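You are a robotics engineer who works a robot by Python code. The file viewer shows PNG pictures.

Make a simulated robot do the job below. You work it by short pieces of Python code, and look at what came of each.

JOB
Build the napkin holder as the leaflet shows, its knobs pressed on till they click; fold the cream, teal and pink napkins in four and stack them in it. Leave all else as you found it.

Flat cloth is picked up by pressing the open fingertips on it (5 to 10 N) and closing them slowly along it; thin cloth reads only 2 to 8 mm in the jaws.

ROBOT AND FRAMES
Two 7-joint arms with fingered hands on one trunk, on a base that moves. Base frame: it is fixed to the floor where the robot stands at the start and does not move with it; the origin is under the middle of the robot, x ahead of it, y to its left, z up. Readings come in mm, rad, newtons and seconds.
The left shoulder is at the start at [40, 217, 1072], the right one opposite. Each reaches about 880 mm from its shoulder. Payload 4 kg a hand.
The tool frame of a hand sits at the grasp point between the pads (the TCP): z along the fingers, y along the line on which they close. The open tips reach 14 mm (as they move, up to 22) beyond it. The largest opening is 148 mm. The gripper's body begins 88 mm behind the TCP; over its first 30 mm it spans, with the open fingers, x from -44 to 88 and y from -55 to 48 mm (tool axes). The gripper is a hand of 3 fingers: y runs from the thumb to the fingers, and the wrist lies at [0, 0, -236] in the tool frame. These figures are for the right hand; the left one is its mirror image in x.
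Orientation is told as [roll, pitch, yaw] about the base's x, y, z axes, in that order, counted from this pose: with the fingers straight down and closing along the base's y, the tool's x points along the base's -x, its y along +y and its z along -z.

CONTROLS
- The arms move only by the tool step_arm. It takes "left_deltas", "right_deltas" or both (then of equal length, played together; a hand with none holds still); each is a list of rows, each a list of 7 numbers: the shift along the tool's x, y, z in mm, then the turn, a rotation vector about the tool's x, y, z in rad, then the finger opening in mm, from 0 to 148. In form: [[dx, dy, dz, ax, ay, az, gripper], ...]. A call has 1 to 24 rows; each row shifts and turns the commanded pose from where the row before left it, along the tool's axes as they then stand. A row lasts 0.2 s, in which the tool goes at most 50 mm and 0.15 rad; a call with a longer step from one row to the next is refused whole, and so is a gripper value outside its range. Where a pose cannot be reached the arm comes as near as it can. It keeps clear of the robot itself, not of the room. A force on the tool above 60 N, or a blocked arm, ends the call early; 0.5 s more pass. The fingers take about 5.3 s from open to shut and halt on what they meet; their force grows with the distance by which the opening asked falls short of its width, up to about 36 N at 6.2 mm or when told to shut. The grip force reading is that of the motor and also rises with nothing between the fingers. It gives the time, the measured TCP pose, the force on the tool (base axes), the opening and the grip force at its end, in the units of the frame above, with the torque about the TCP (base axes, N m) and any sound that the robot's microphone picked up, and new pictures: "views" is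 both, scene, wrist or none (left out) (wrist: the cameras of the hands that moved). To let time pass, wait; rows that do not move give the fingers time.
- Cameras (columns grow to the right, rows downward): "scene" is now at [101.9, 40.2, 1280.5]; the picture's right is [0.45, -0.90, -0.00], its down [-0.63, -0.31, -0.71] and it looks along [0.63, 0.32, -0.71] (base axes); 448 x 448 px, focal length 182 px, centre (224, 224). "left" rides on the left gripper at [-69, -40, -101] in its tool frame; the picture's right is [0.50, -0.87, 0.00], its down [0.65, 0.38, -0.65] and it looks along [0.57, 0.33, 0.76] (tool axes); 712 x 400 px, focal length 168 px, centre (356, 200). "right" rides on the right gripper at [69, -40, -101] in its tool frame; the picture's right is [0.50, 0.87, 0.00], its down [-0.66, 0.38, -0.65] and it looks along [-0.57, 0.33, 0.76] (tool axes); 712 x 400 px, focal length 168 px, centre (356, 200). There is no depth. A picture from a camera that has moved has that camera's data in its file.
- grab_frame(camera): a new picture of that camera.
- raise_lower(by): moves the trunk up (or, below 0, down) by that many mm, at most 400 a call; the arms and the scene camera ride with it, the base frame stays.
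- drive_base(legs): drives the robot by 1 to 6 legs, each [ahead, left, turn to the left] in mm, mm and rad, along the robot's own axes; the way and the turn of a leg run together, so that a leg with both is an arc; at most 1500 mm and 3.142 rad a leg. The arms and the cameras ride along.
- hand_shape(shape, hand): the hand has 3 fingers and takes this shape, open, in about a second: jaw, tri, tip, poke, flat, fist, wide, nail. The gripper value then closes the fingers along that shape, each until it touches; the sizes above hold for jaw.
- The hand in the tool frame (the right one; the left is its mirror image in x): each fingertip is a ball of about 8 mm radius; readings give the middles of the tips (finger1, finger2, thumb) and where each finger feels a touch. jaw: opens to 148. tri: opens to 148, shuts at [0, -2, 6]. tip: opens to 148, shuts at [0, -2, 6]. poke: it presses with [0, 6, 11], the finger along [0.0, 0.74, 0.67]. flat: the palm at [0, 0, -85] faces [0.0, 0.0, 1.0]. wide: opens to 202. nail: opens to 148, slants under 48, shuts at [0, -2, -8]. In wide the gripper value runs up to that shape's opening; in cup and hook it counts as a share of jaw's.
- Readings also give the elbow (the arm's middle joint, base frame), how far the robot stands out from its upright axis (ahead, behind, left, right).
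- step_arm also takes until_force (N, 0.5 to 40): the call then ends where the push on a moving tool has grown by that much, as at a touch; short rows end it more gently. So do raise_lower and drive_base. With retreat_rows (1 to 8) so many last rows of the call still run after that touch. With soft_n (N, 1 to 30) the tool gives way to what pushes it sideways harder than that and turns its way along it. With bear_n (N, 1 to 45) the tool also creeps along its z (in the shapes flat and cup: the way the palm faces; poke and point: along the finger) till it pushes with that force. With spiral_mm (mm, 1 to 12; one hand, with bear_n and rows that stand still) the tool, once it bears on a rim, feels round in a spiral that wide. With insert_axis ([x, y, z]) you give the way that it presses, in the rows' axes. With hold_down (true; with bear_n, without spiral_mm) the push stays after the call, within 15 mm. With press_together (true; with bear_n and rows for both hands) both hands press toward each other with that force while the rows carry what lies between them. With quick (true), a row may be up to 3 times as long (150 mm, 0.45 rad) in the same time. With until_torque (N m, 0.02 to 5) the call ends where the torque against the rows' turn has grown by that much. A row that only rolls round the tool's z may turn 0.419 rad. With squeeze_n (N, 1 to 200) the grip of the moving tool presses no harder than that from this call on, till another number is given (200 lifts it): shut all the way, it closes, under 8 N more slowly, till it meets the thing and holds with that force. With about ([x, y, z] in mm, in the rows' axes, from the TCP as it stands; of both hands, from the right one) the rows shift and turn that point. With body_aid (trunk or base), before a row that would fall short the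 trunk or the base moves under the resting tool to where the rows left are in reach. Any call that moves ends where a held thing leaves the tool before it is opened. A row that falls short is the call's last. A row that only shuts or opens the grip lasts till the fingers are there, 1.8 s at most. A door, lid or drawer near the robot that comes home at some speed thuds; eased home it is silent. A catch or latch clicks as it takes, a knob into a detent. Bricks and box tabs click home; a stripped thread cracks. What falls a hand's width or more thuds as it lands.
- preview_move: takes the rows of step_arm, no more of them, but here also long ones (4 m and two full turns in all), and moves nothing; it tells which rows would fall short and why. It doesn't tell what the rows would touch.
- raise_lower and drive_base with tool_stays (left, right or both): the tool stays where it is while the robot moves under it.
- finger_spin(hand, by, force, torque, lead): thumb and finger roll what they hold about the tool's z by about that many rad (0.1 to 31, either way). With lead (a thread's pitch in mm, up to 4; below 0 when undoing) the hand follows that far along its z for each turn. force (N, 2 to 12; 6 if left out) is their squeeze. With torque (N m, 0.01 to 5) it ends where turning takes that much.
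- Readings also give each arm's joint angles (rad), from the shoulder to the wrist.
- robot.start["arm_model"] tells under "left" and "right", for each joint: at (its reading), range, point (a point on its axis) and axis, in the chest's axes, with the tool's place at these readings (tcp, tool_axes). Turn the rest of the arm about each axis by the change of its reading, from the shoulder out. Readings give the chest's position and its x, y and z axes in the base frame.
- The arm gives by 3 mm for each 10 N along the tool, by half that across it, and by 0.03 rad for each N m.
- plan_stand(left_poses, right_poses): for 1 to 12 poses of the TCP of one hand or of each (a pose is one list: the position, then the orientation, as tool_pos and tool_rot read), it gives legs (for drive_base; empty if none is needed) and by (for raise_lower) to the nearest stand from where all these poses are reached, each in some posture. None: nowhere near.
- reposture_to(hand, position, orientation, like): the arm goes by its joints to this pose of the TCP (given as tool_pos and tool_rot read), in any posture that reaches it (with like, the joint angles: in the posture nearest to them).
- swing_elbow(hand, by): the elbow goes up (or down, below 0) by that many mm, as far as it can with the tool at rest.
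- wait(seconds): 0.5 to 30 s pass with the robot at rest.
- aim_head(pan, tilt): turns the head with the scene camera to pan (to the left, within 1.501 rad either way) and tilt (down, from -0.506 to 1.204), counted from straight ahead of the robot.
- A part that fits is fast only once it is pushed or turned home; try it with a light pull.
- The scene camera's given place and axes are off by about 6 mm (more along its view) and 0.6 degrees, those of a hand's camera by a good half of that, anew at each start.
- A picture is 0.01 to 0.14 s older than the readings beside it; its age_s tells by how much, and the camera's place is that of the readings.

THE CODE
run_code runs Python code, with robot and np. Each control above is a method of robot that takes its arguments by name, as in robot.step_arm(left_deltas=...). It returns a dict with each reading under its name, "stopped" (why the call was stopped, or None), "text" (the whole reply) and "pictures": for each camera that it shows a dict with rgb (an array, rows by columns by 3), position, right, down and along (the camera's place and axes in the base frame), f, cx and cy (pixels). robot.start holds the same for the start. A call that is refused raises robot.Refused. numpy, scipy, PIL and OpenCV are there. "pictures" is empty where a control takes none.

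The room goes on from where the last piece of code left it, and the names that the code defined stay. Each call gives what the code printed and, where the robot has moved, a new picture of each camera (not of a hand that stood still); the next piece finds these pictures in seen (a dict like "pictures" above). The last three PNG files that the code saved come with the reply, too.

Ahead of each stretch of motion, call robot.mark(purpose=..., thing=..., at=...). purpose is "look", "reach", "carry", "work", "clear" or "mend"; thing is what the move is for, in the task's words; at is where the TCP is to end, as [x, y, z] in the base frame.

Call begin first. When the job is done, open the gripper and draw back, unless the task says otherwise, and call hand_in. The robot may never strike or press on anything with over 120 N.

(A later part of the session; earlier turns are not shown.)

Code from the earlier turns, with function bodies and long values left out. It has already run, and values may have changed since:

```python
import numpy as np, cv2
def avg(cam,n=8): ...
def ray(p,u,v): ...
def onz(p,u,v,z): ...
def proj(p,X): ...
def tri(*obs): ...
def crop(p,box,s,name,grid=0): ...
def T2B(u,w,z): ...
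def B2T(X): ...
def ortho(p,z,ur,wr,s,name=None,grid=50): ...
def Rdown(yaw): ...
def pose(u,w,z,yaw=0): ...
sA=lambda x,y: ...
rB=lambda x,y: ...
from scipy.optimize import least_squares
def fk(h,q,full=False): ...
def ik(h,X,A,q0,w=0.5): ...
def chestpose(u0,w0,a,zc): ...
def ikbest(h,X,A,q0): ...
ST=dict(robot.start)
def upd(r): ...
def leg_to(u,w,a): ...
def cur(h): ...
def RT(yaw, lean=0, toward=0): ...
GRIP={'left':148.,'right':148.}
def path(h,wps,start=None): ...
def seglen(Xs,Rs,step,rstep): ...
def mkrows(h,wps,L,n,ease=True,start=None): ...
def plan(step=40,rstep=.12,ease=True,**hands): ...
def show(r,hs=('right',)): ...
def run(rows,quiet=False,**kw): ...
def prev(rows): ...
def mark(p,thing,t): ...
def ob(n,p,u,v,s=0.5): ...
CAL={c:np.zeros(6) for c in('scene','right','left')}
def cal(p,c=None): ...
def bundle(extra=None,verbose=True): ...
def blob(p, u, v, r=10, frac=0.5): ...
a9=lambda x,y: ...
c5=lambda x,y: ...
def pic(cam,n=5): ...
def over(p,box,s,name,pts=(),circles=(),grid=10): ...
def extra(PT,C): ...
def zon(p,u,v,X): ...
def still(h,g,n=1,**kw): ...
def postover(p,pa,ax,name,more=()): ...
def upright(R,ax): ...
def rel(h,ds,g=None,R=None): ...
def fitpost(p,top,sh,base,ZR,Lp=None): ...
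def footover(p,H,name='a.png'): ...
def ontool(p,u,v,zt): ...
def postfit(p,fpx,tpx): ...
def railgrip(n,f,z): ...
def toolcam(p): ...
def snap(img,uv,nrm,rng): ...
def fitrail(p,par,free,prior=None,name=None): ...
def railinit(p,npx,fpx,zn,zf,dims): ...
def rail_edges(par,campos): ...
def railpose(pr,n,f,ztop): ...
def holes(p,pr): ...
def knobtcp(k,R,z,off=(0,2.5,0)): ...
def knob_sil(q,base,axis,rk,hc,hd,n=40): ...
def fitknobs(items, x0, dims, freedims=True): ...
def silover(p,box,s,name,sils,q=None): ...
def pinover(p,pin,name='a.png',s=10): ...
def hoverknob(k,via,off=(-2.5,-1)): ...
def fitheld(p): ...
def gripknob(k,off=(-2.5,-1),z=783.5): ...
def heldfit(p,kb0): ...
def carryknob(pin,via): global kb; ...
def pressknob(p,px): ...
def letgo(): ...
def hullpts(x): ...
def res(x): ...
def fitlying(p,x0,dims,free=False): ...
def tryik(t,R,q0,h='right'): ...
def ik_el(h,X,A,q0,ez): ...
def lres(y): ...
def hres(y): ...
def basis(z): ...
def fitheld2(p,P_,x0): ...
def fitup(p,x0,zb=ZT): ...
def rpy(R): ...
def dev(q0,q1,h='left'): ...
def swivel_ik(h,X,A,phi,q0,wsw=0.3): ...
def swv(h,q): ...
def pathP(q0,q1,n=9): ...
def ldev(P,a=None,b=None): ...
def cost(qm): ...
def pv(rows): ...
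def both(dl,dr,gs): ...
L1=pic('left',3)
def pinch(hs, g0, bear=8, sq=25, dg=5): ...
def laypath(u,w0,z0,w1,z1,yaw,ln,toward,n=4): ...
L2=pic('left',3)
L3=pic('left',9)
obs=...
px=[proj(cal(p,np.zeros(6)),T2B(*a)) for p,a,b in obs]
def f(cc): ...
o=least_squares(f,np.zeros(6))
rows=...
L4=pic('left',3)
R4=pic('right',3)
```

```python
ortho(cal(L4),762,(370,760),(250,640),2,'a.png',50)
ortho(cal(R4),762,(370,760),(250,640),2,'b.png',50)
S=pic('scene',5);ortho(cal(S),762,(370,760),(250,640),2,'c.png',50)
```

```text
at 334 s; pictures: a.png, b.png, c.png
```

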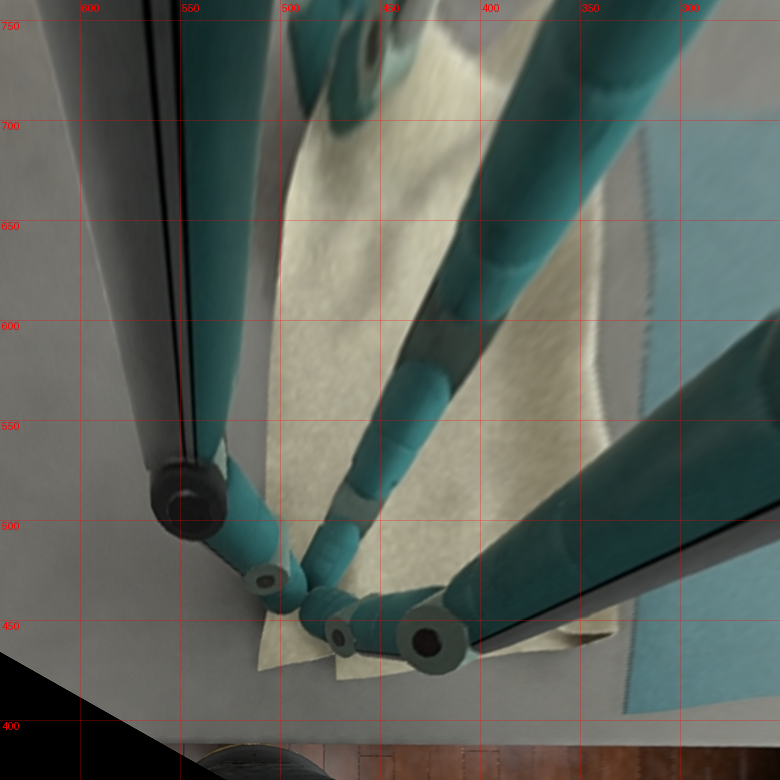

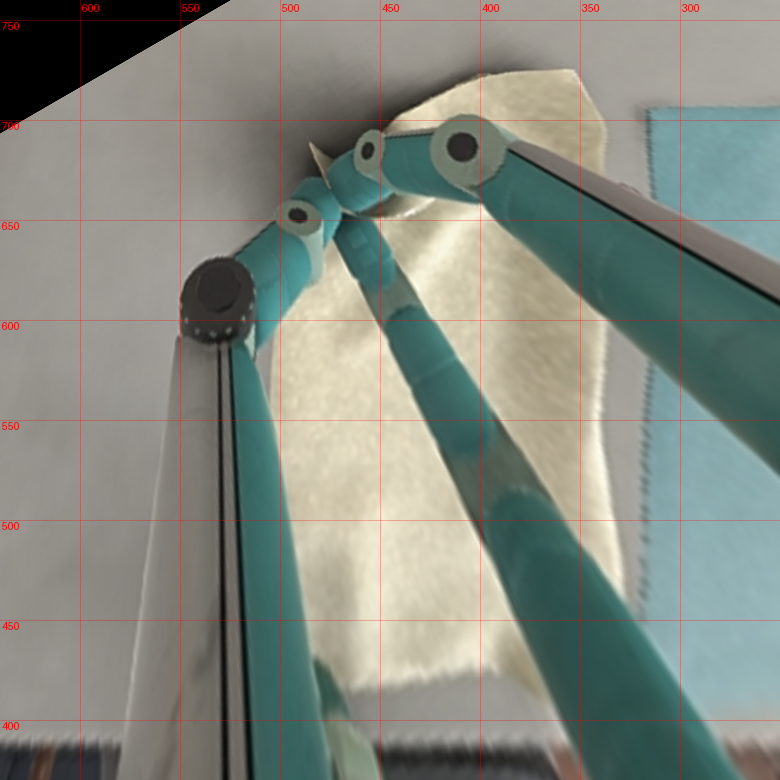

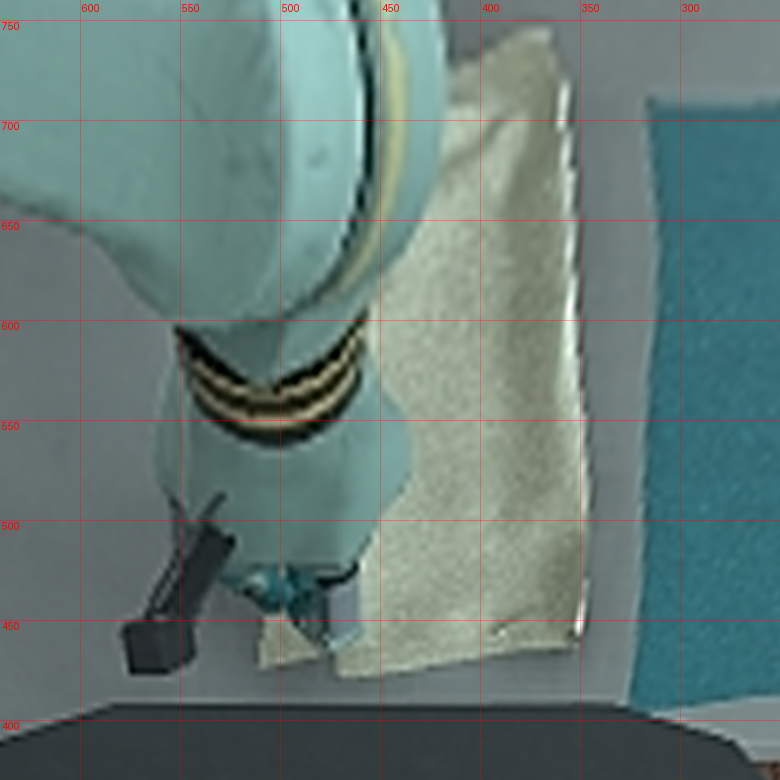

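```python
def pinch(hs,g0,shift=None,bear=8,sq=25,dg=5):
    # press, then close slowly along the cloth; shift: total (du,dw) of each hand while closing
    shift=shift or {}
    r=run({h+'_deltas':[[0,0,0,0,0,0,float(g0)]]*4 for h in hs},bear_n=bear,quiet=True)
    print('pressed',{h:ST[h+'_contact_force'][2] for h in hs},[B2T(cur(h)[0]) for h in hs])
    gs=list(np.arange(g0-dg,2,-dg))+[0];gp=g0
    for k in range(4):
        dd=-np.diff([gp]+gs)/g0
        rows={h+'_deltas':[[float(x) for x in cur(h)[1].T@T2B(*(np.array(list(shift.get(h,(0,0)))+[0])*d))]+[0,0,0,float(g)] for g,d in zip(gs,dd)]+[[0,0,0,0,0,0,0]] for h in hs}
        r=run(rows,bear_n=bear,squeeze_n=sq,quiet=True)
        if not r['stopped']: break
        print('stop:',r['stopped']);gp=min(ST[h+'_finger_gap'] for h in hs);gs=[g for g in gs if g<gp-3] or [0]
    for h in hs: GRIP[h]=0
    show(r,hs);print([ST[h+'_fingertips'] for h in hs]);return r
mark('mend','cream napkin',(467,508,775))
r=run(plan(left=[((460,500,790),None,28),((467,508,788),None,56)],step=2.5,ease=False),quiet=True)
r=run(plan(left=[((467,508,777),RT(180),56)],step=4),quiet=True)
r=pinch(['left'],56,{'left':(25,-14)})
```

```text
pressed {'left': 8.4} [array([466.95, 507.49, 776.1 ])]
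left T [491.16 493.42 772.3 ] rpy [   0.23    0.   -179.82] F [-2.8   0.34  6.8 ] M [0.22, -0.13, -0.03] gap 14.7 gf 25.0 q [1.538, 0.328, -1.733, 2.046, 1.983, -1.717, 0.684]
t 340.5 stopped None ['left_touch: [-, -, [0.5, -7.3, 12.2]]', "left joints allow a turn about the tool's z of: [4.189, -2.793]"]
[[[-7.7, 5.0, 2.1], [8.1, 5.8, 2.0], [0.3, -7.5, 1.8]]]
at 341 s; pictures: scene, left
```

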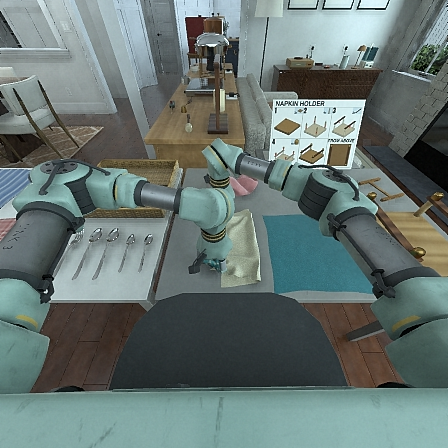

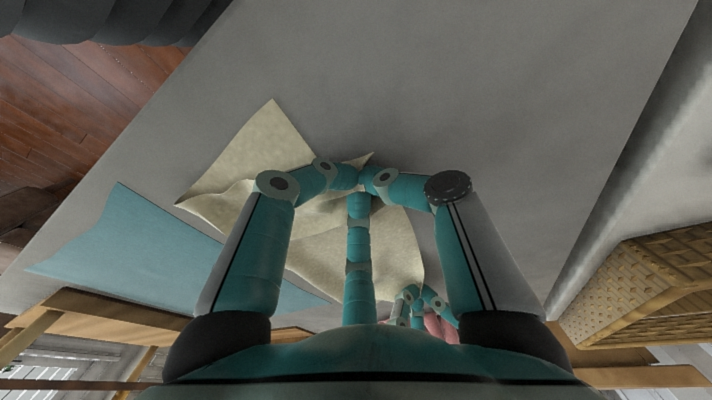

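```python
mark('mend','cream napkin',(668,480,1070))
rows=plan(right=[((672,476,800),RT(180),0),((668,460,870),RT(180),0),((664,470,945),RT(180),0)],
          left=[((488,486,800),RT(180),0),((482,462,870),RT(180),0),((476,470,945),RT(180),0)],step=16)
r=run(rows)
if not r['stopped']:
    r=upd(robot.raise_lower(by=130));show(r,('left','right'))
```

```text
right T [663.37 469.89 945.4 ] rpy [   0.11    0.11 -179.82] F [ 0.02 -0.45  0.  ] M [0.09, 0.04, -0.01] gap 15.4 gf 25.3 q [1.726, 0.096, -1.443, 1.175, -2.26, 2.194, -1.251]
left T [476.74 468.93 943.  ] rpy [ -0.29  -0.11 179.72] F [ 0.29 -0.34  0.  ] M [0.02, 0.04, -0.01] gap 14.7 gf 24.7 q [1.937, 0.264, -1.611, 1.997, 2.473, -1.791, 0.691]
t 343.4 stopped None ["left joints allow a turn about the tool's z of: [4.363, -3.142]", "right joints allow a turn about the tool's z of: [4.538, -1.745]"]
left T [ 476.69  469.06 1070.5 ] rpy [ -0.29  -0.11 179.72] F [ 0.75 -0.54  1.1 ] M [0.03, 0.13, -0.01] gap 14.7 gf 25.0 q [1.93, 0.264, -1.606, 2.002, 2.471, -1.798, 0.7]
right T [ 664.62  469.24 1073.2 ] rpy [   0.11    0.11 -179.82] F [ 0.37 -0.16 -0.3 ] M [0.02, 0.08, 0.02] gap 15.4 gf 25.5 q [1.73, 0.099, -1.45, 1.178, -2.251, 2.185, -1.246]
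t 345.8 stopped None []
at 346 s; pictures: scene, right, left
```

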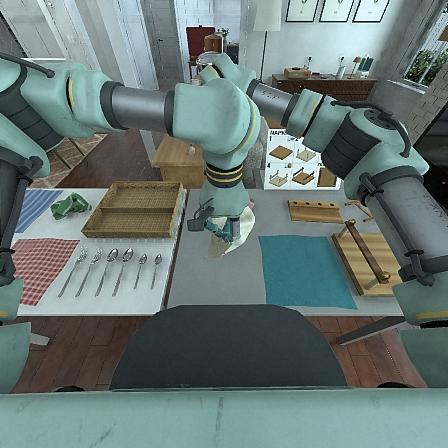

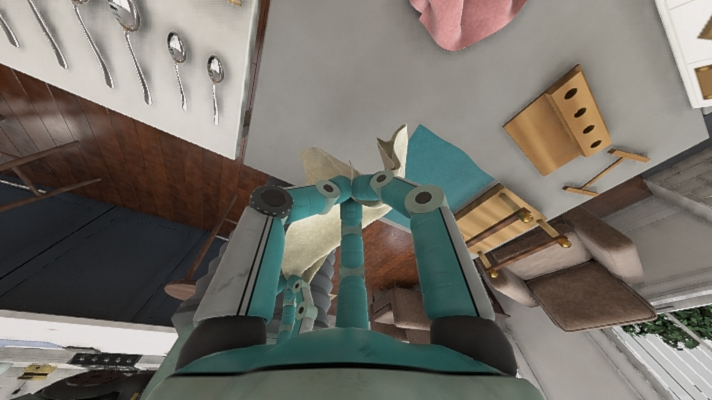

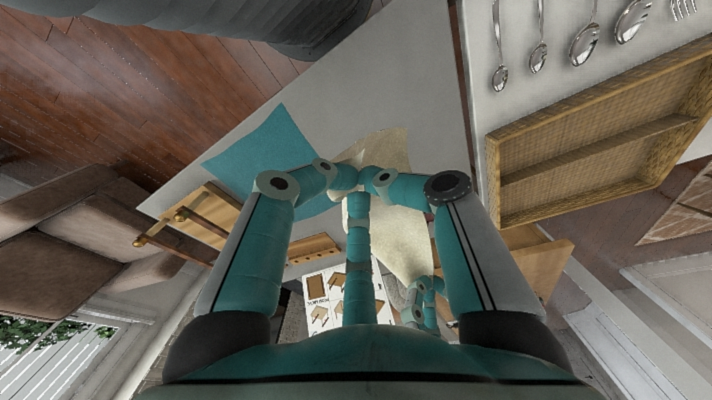

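```python
L5=pic('left',5);R5=pic('right',5);S5=pic('scene',5)
crop(L5,(276,100,476,320),4,'a.png',0);crop(R5,(256,100,456,320),4,'b.png',0);crop(S5,(170,160,290,280),7,'c.png',0)
```

```text
at 347 s; pictures: a.png, b.png, c.png
```

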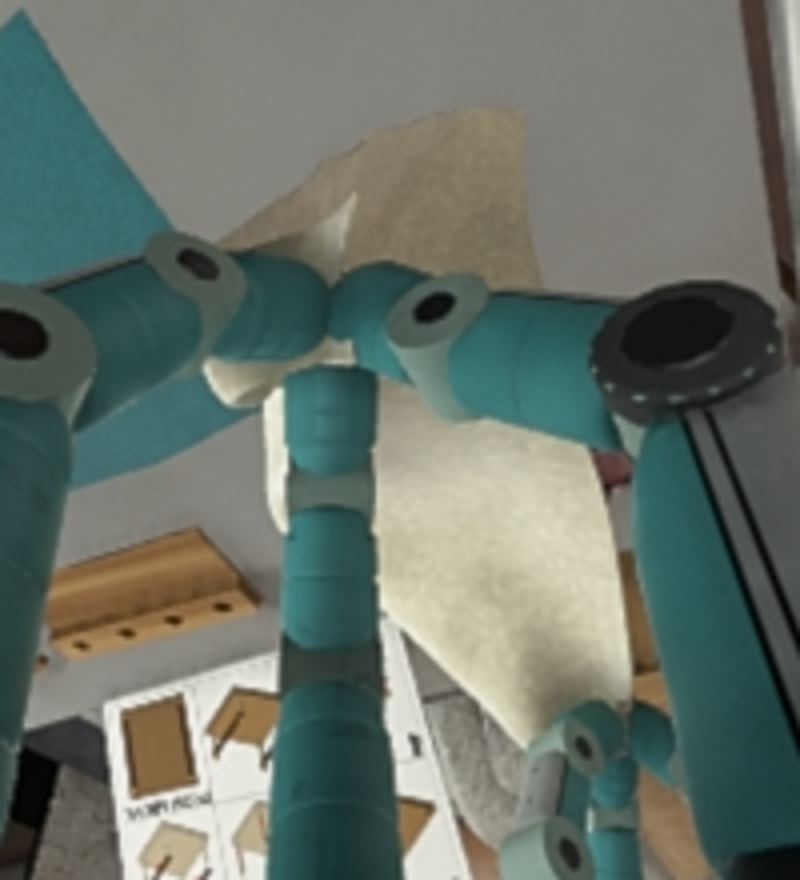

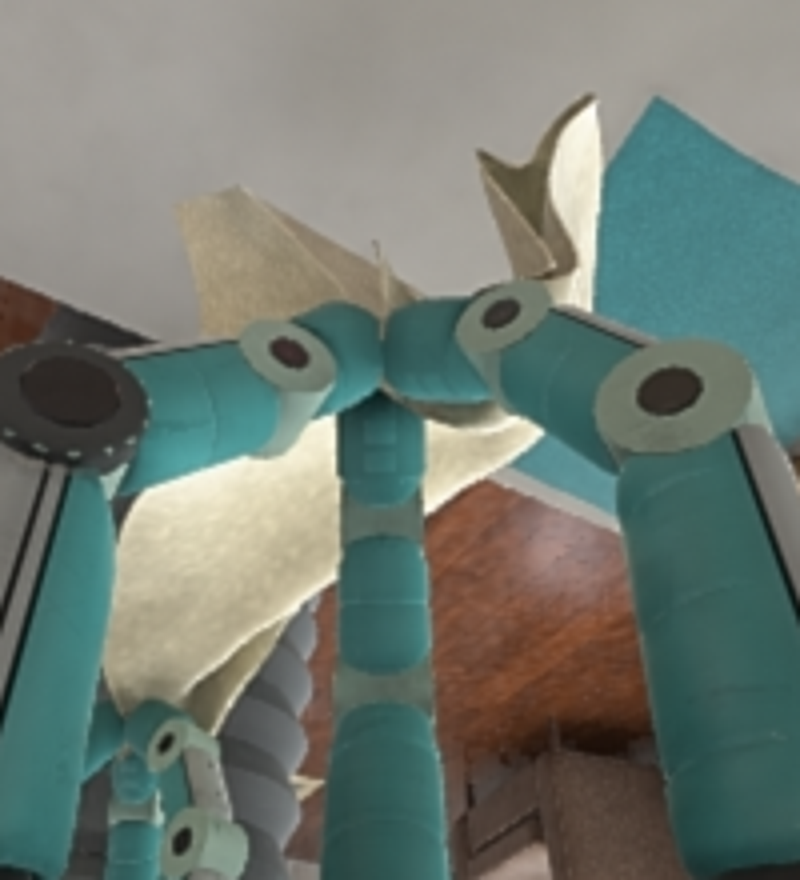

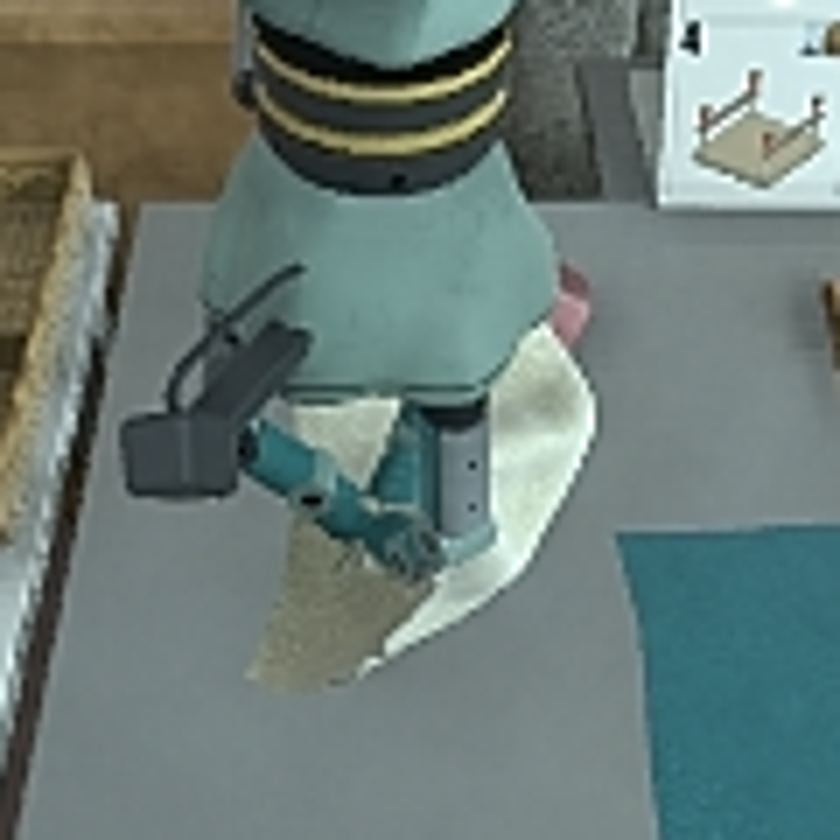

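```python
def rayT(p,x,y,zs):
    return [B2T(onz(cal(p),x,y,z)).round() for z in zs]
zs=[1000,950,900,850,800,765]
for nm,p,x,y in [('R tipA',R5,404.5,124),('R tipB',R5,376,138),('R bend',R5,399,167),('R lowcorner',R5,316,147),('R low2',R5,300.5,151),('R nearlow',R5,337,295),
                 ('S right',S5,255,220),('S top',S5,248,207),('S low',S5,205.5,256.5),('S 2',S5,245,242),('L corner',L5,407,127)]:
    print(nm,rayT(p,x,y,zs))
```

```text
R tipA [array([ 713.,  440., 1000.]), array([707., 421., 950.]), array([701., 402., 900.]), array([696., 382., 850.]), array([690., 363., 800.]), array([686., 349., 765.])]
R tipB [array([ 688.,  457., 1000.]), array([675., 442., 950.]), array([662., 427., 900.]), array([648., 413., 850.]), array([635., 398., 800.]), array([626., 388., 765.])]
R bend [array([ 673.,  414., 1000.]), array([656., 388., 950.]), array([639., 361., 900.]), array([621., 334., 850.]), array([604., 307., 800.]), array([592., 288., 765.])]
R lowcorner [array([ 648.,  507., 1000.]), array([623., 506., 950.]), array([599., 506., 900.]), array([574., 506., 850.]), array([549., 506., 800.]), array([532., 506., 765.])]
R low2 [array([ 636.,  519., 1000.]), array([607., 523., 950.]), array([579., 526., 900.]), array([550., 530., 850.]), array([522., 534., 800.]), array([502., 536., 765.])]
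R nearlow [array([ 293.,  310., 1000.]), array([165., 253., 950.]), array([ 37., 195., 900.]), array([-91., 138., 850.]), array([-219.,   81.,  800.]), array([-309.,   41.,  765.])]
S right [array([ 585.,  373., 1000.]), array([631., 361., 950.]), array([677., 350., 900.]), array([723., 338., 850.]), array([769., 326., 800.]), array([801., 318., 765.])]
S top [array([ 642.,  389., 1000.]), array([695., 379., 950.]), array([748., 369., 900.]), array([801., 360., 850.]), array([854., 350., 800.]), array([891., 343., 765.])]
S low [array([ 460.,  513., 1000.]), array([490., 519., 950.]), array([521., 525., 900.]), array([552., 531., 850.]), array([582., 537., 800.]), array([603., 541., 765.])]
S 2 [array([ 504.,  409., 1000.]), array([540., 402., 950.]), array([576., 395., 900.]), array([612., 388., 850.]), array([649., 381., 800.]), array([674., 376., 765.])]
L corner [array([ 485.,  517., 1000.]), array([505., 522., 950.]), array([526., 527., 900.]), array([547., 532., 850.]), array([567., 537., 800.]), array([582., 540., 765.])]
at 347 s; pictures: none, as the robot has not moved
```

```python
mark('mend','cream napkin',(735,470,790))
rows=plan(right=[((610,540,1073),RT(180),0)],left=[((424,540,1071),RT(180),0)],step=14)
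pv(rows)
r=run(rows,quiet=True)
r=upd(robot.raise_lower(by=-85));show(r,('left','right'))
def form(C,az,zl,d=186): return (C[0]-d*np.cos(np.radians(az)),C[1]-d*np.sin(np.radians(az)),zl)
Cs=[((645,521,970),-4),((675,505,935),-10),((703,490,885),-17)]
rows=plan(right=[(C,RT(180+az,i*4+4,10),0) for i,(C,az) in enumerate(Cs)],left=[(form(C,az,C[2]+5),RT(180+az),0) for C,az in Cs],step=14)
pv(rows);r=run(rows)
L6=pic('left',3);R6=pic('right',3);S6=pic('scene',3)
crop(S6,(160,170,300,310),6,'c.png',0)
```

```text
every row is in reach
left T [423.34 540.42 988.  ] rpy [   0.      0.11 -179.87] F [-0.43 -0.25  0.6 ] M [0.06, -0.04, -0.01] gap 14.7 gf 24.8 q [1.981, 0.459, -1.588, 2.302, 2.491, -1.751, 0.785]
right T [608.95 541.27 990.3 ] rpy [ -0.23   0.   179.78] F [-0.07 -0.41 -0.4 ] M [0.07, 0.03, 0.01] gap 15.4 gf 25.3 q [1.719, -0.023, -1.401, 1.265, -2.262, 2.206, -1.037]
t 350.2 stopped None []
every row is in reach
right T [703.22 489.69 884.7 ] rpy [ -5.5   10.49 162.59] F [ 0.06 -0.35 -0.6 ] M [0.06, 0.05, 0.05] gap 15.4 gf 25.1 q [1.48, 0.098, -1.393, 1.267, -2.508, 1.93, -0.761]
left T [525.45 543.96 889.1 ] rpy [  0.17   0.29 163.39] F [ 0.05 -0.89  2.3 ] M [0.12, 0.06, 0.01] gap 14.4 gf 25.3 q [1.62, 0.478, -1.587, 2.028, 2.208, -1.887, 0.291]
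t 353.2 stopped None ["left joints allow a turn about the tool's z of: [3.84, -3.491]", "right joints allow a turn about the tool's z of: [3.84, -2.443]"]
at 353 s; pictures: scene, right, left, c.png
```

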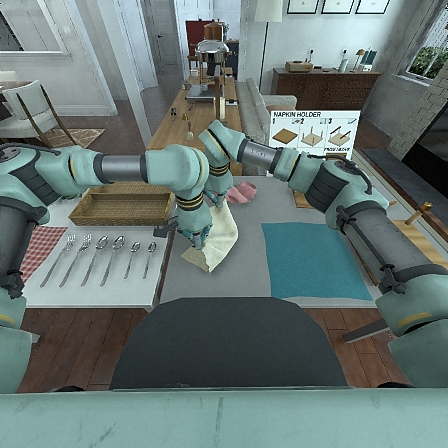

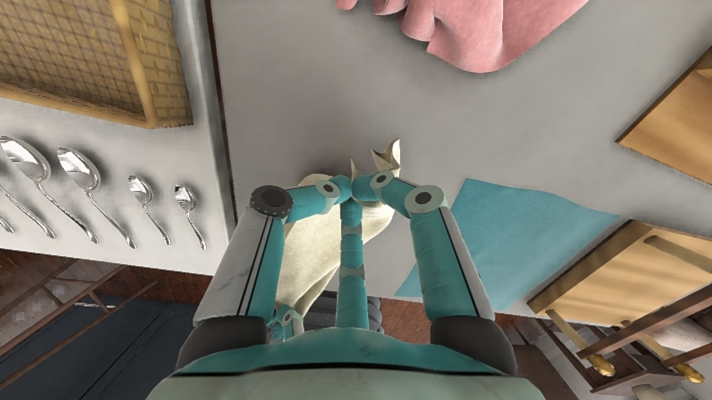

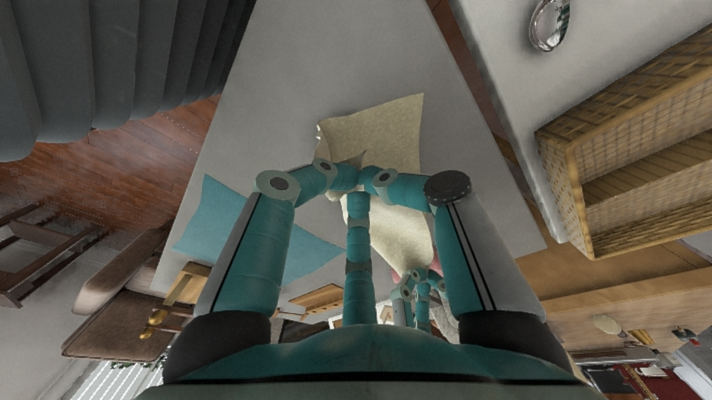

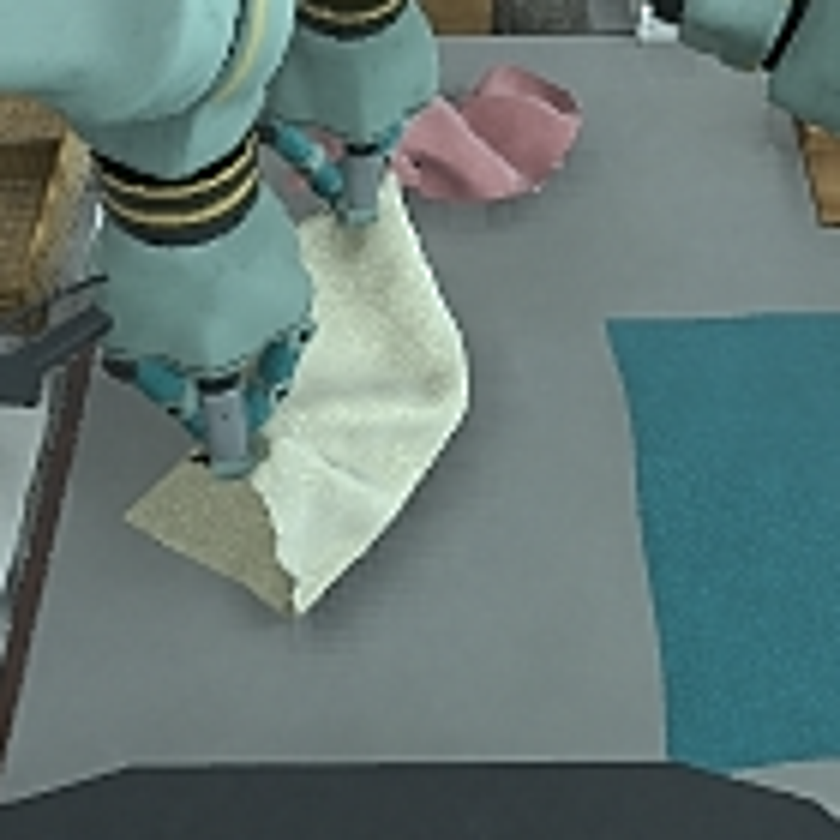

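```python
R6=pic('right',7);L6=pic('left',7)
crop(R6,(270,110,430,320),5,'a.png',0);crop(L6,(290,80,450,290),5,'b.png',0)
zs=[900,860,830,800,780,762]
for nm,p,x,y in [('R tipA',R6,399.5,138),('R tipB',R6,372,149),('R bend',R6,396,218),('S top',S6,225.5,199),('S right',S6,238,235),('S fold',S6,209.5,272.5),('S D',S6,181,256.5),('L D',L6,423,93),('L fold',L6,318,121)]:
    print(nm,rayT(p,x,y,zs))
```

```text
R tipA [array([750., 473., 900.]), array([746., 462., 860.]), array([743., 454., 830.]), array([740., 445., 800.]), array([738., 439., 780.]), array([736., 434., 762.])]
R tipB [array([740., 487., 900.]), array([733., 481., 860.]), array([727., 476., 830.]), array([722., 472., 800.]), array([718., 469., 780.]), array([715., 466., 762.])]
R bend [array([698., 457., 900.]), array([673., 439., 860.]), array([655., 426., 830.]), array([636., 412., 800.]), array([624., 403., 780.]), array([612., 395., 762.])]
S top [array([700., 460., 900.]), array([746., 460., 860.]), array([781., 459., 830.]), array([816., 459., 800.]), array([839., 458., 780.]), array([860., 458., 762.])]
S right [array([541., 426., 900.]), array([572., 422., 860.]), array([595., 419., 830.]), array([619., 416., 800.]), array([634., 414., 780.]), array([649., 412., 762.])]
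S fold [array([424., 503., 900.]), array([444., 506., 860.]), array([459., 509., 830.]), array([474., 512., 800.]), array([484., 513., 780.]), array([493., 515., 762.])]
S D [array([470., 580., 900.]), array([494., 591., 860.]), array([513., 599., 830.]), array([531., 608., 800.]), array([543., 613., 780.]), array([554., 618., 762.])]
L D [array([505., 603., 900.]), array([519., 608., 860.]), array([529., 611., 830.]), array([540., 615., 800.]), array([547., 617., 780.]), array([553., 620., 762.])]
L fold [array([478., 562., 900.]), array([480., 548., 860.]), array([481., 537., 830.]), array([483., 526., 800.]), array([483., 519., 780.]), array([484., 513., 762.])]
at 353 s; pictures: a.png, b.png
```

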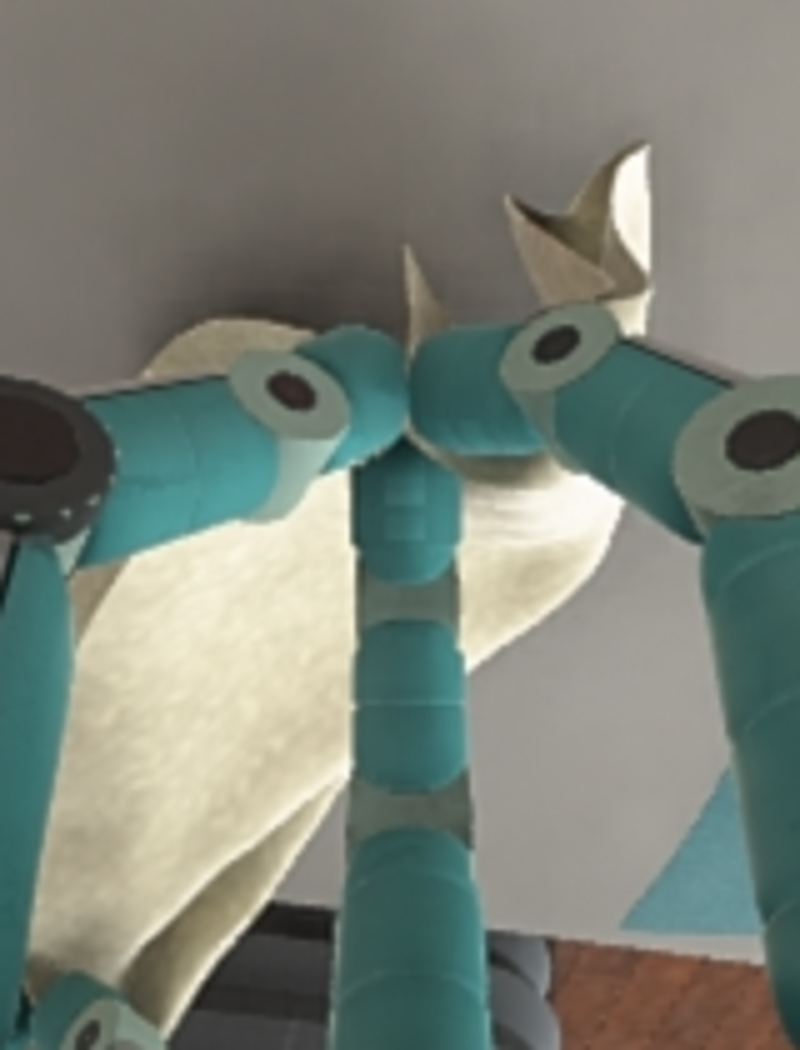

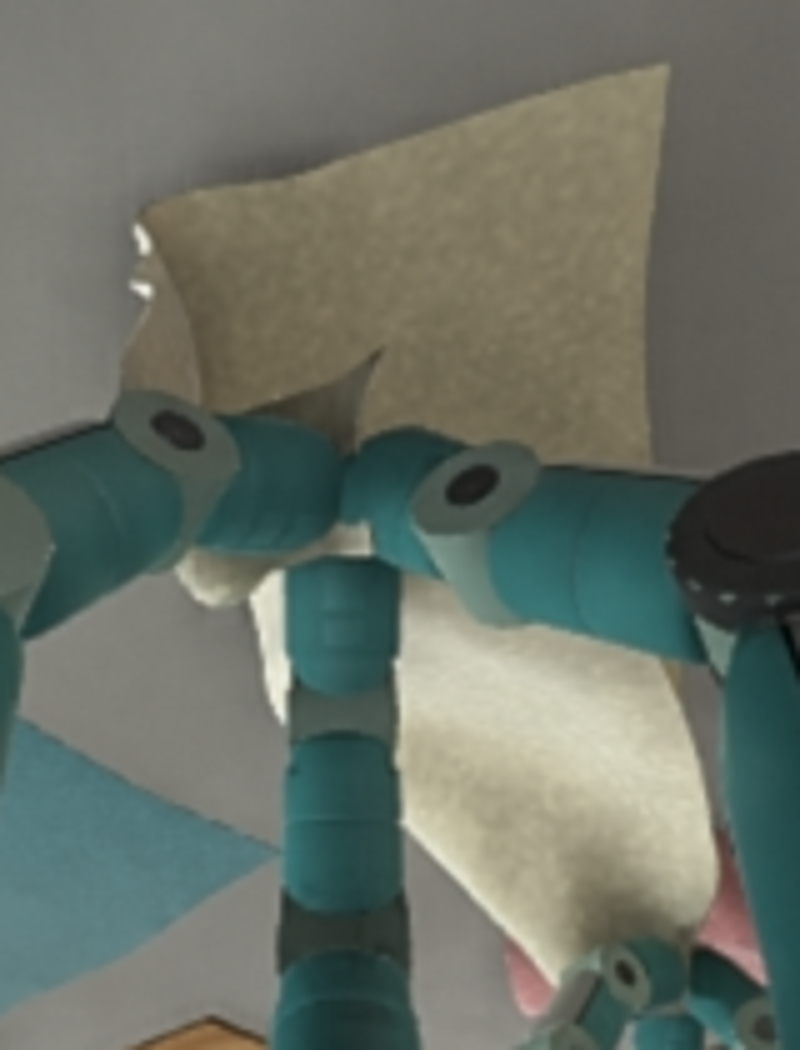

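```python
rows=plan(right=[((728,480,850),RT(158,14,10),0),((745,472,812),RT(152,15,10),0)],
          left=[((552,535,850),RT(158),0),((580,556,815),RT(152),0)],step=12)
pv(rows);r=run(rows)
L7=pic('left',5);R7=pic('right',5);S7=pic('scene',5)
crop(S7,(160,170,300,310),6,'c.png',0);crop(R7,(230,90,450,320),4,'a.png',0);crop(L7,(260,60,480,290),4,'b.png',0)
```

```text
every row is in reach
right T [745.2  471.64 811.2 ] rpy [ -9.22  11.97 151.18] F [ 0.55 -0.24 -0.2 ] M [0.02, 0.09, 0.03] gap 15.4 gf 24.9 q [1.372, 0.093, -1.436, 1.11, -2.513, 1.688, -0.578]
left T [579.69 556.   814.7 ] rpy [  0.11  -0.29 151.58] F [-0.1  -1.48  0.8 ] M [0.21, 0.07, 0.0] gap 14.4 gf 25.2 q [1.408, 0.468, -1.538, 1.799, 2.032, -1.904, -0.126]
t 355.7 stopped None ["left joints allow a turn about the tool's z of: [3.316, -3.665]", "right joints allow a turn about the tool's z of: [3.665, -2.618]"]
at 356 s; pictures: scene, right, left, c.png, a.png, b.png
```

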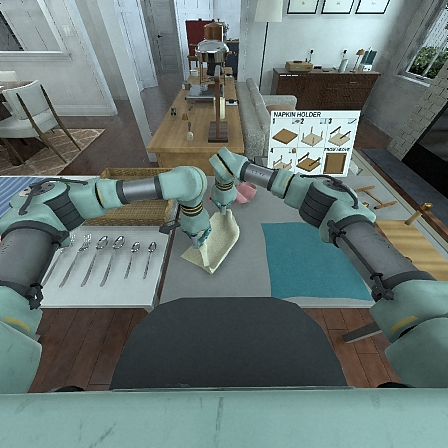

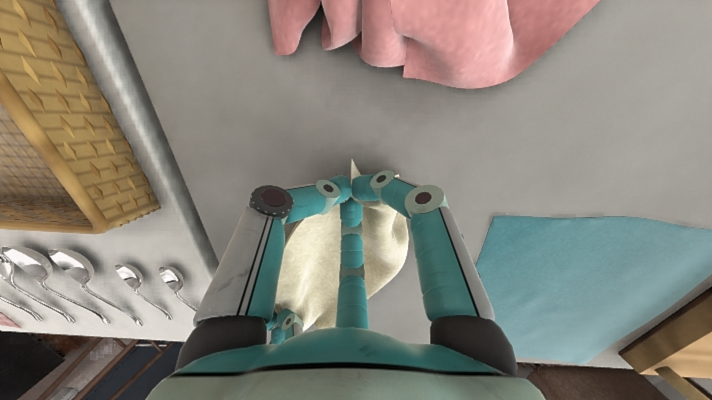

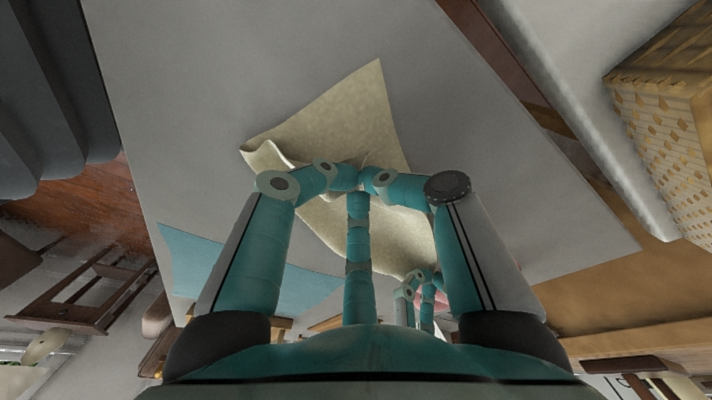

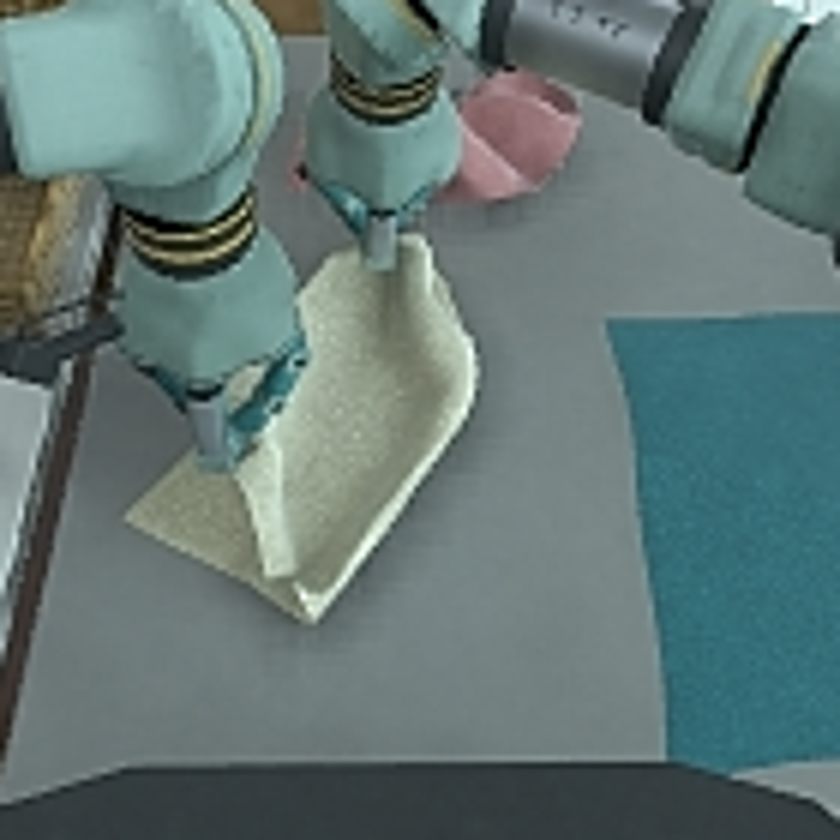

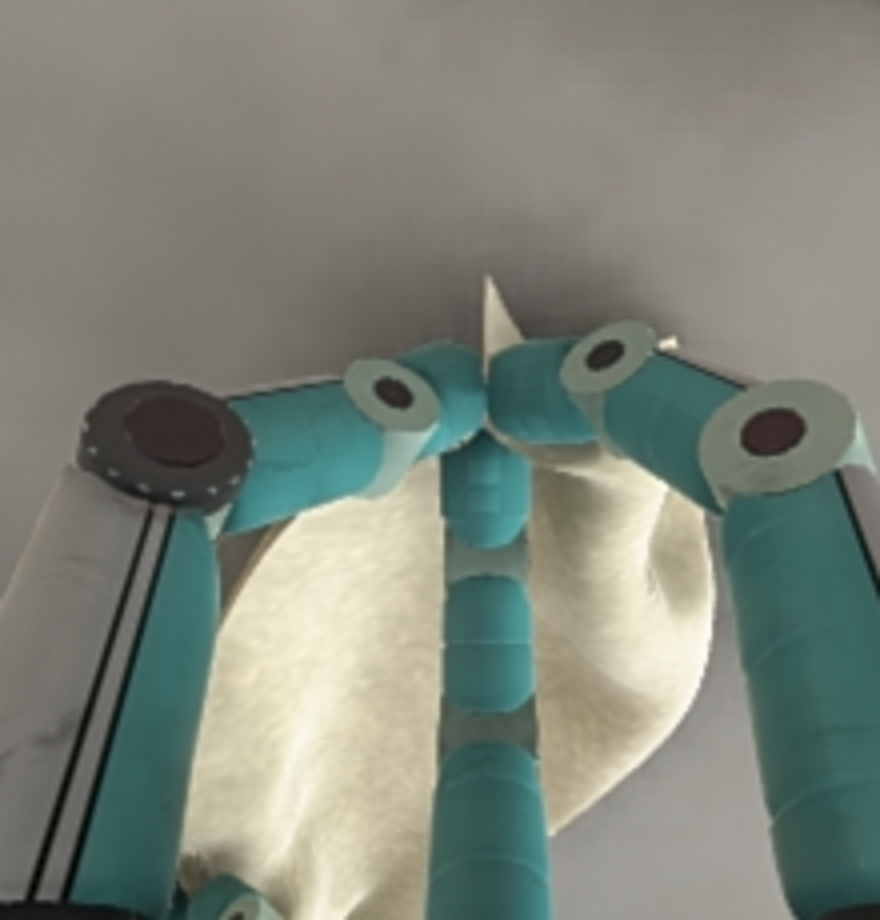

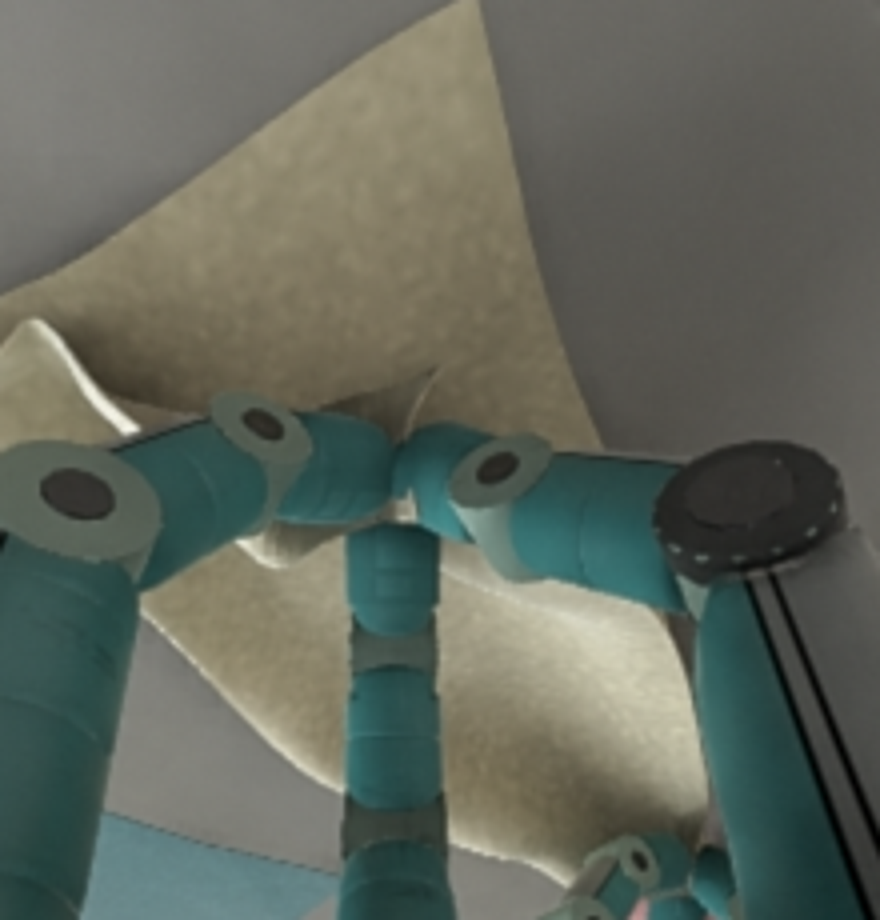

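```python
mark('mend','cream napkin',(560,520,1165))
r=run(rel('right',[(0,0,2)]*1,g=25),quiet=True);r=still('right',50,1,quiet=True)
rows=plan(right=[((740,465,850),RT(152,12,10),56),((690,330,900),RT(152),56),((640,230,900),RT(152),56)],
          left=[((580,555,820),RT(152),0),((590,530,880),RT(152),0),((590,510,965),RT(152),0)],step=22)
pv(rows);r=run(rows)
if not r['stopped']:
    r=upd(robot.raise_lower(by=205));show(r,('left','right'))
```

```text
every row is in reach
right T [639.11 230.76 900.1 ] rpy [  0.11  -0.11 151.81] F [ 0.21 -0.53  0.1 ] M [0.07, 0.06, 0.0] gap 55.4 gf 0.1 q [1.567, 0.712, -1.478, 1.627, -2.255, 2.039, -0.846]
left T [589.88 509.54 965.  ] rpy [ -0.23   0.11 152.1 ] F [ 0.43 -1.28  1.3 ] M [0.16, 0.13, 0.0] gap 14.4 gf 25.2 q [1.747, 0.339, -1.531, 1.679, 2.414, -2.025, -0.035]
t 361.4 stopped None ["left joints allow a turn about the tool's z of: [3.491, -3.84]", "right joints allow a turn about the tool's z of: [4.189, -2.269]"]
left T [ 590.32  509.56 1169.3 ] rpy [ -0.23   0.11 152.1 ] F [-0.29 -0.42  0.7 ] M [0.06, -0.01, 0.0] gap 14.4 gf 24.7 q [1.737, 0.34, -1.52, 1.684, 2.412, -2.037, -0.023]
right T [ 639.15  230.09 1104.2 ] rpy [  0.11  -0.11 151.81] F [ 0.43 -0.51  0.2 ] M [0.07, 0.11, 0.0] gap 55.4 gf 0.0 q [1.55, 0.714, -1.457, 1.632, -2.276, 2.054, -0.852]
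t 364.6 stopped None []
at 365 s; pictures: scene, right, left
```

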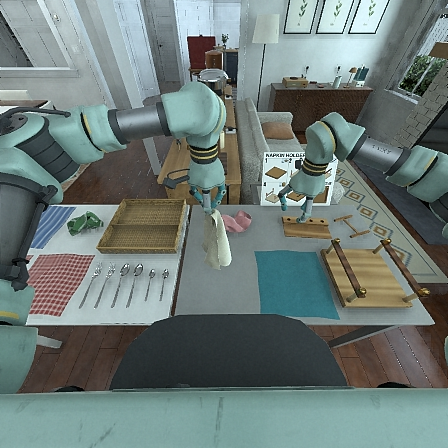

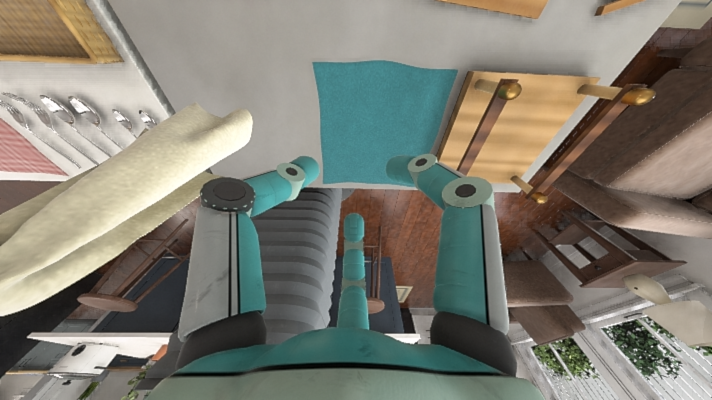

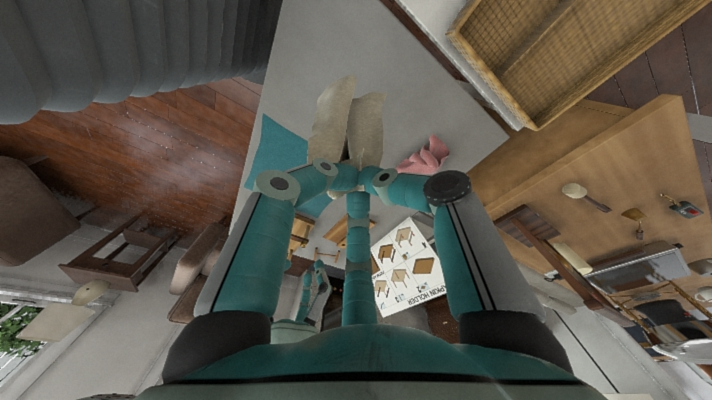

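```python
L8=pic('left',5);R8=pic('right',5);S8=pic('scene',7)
crop(S8,(180,190,260,280),10,'c.png',10);crop(R8,(0,80,280,330),3,'a.png',20);crop(L8,(290,60,410,210),6,'b.png',20)
```

```text
at 366 s; pictures: c.png, a.png, b.png
```

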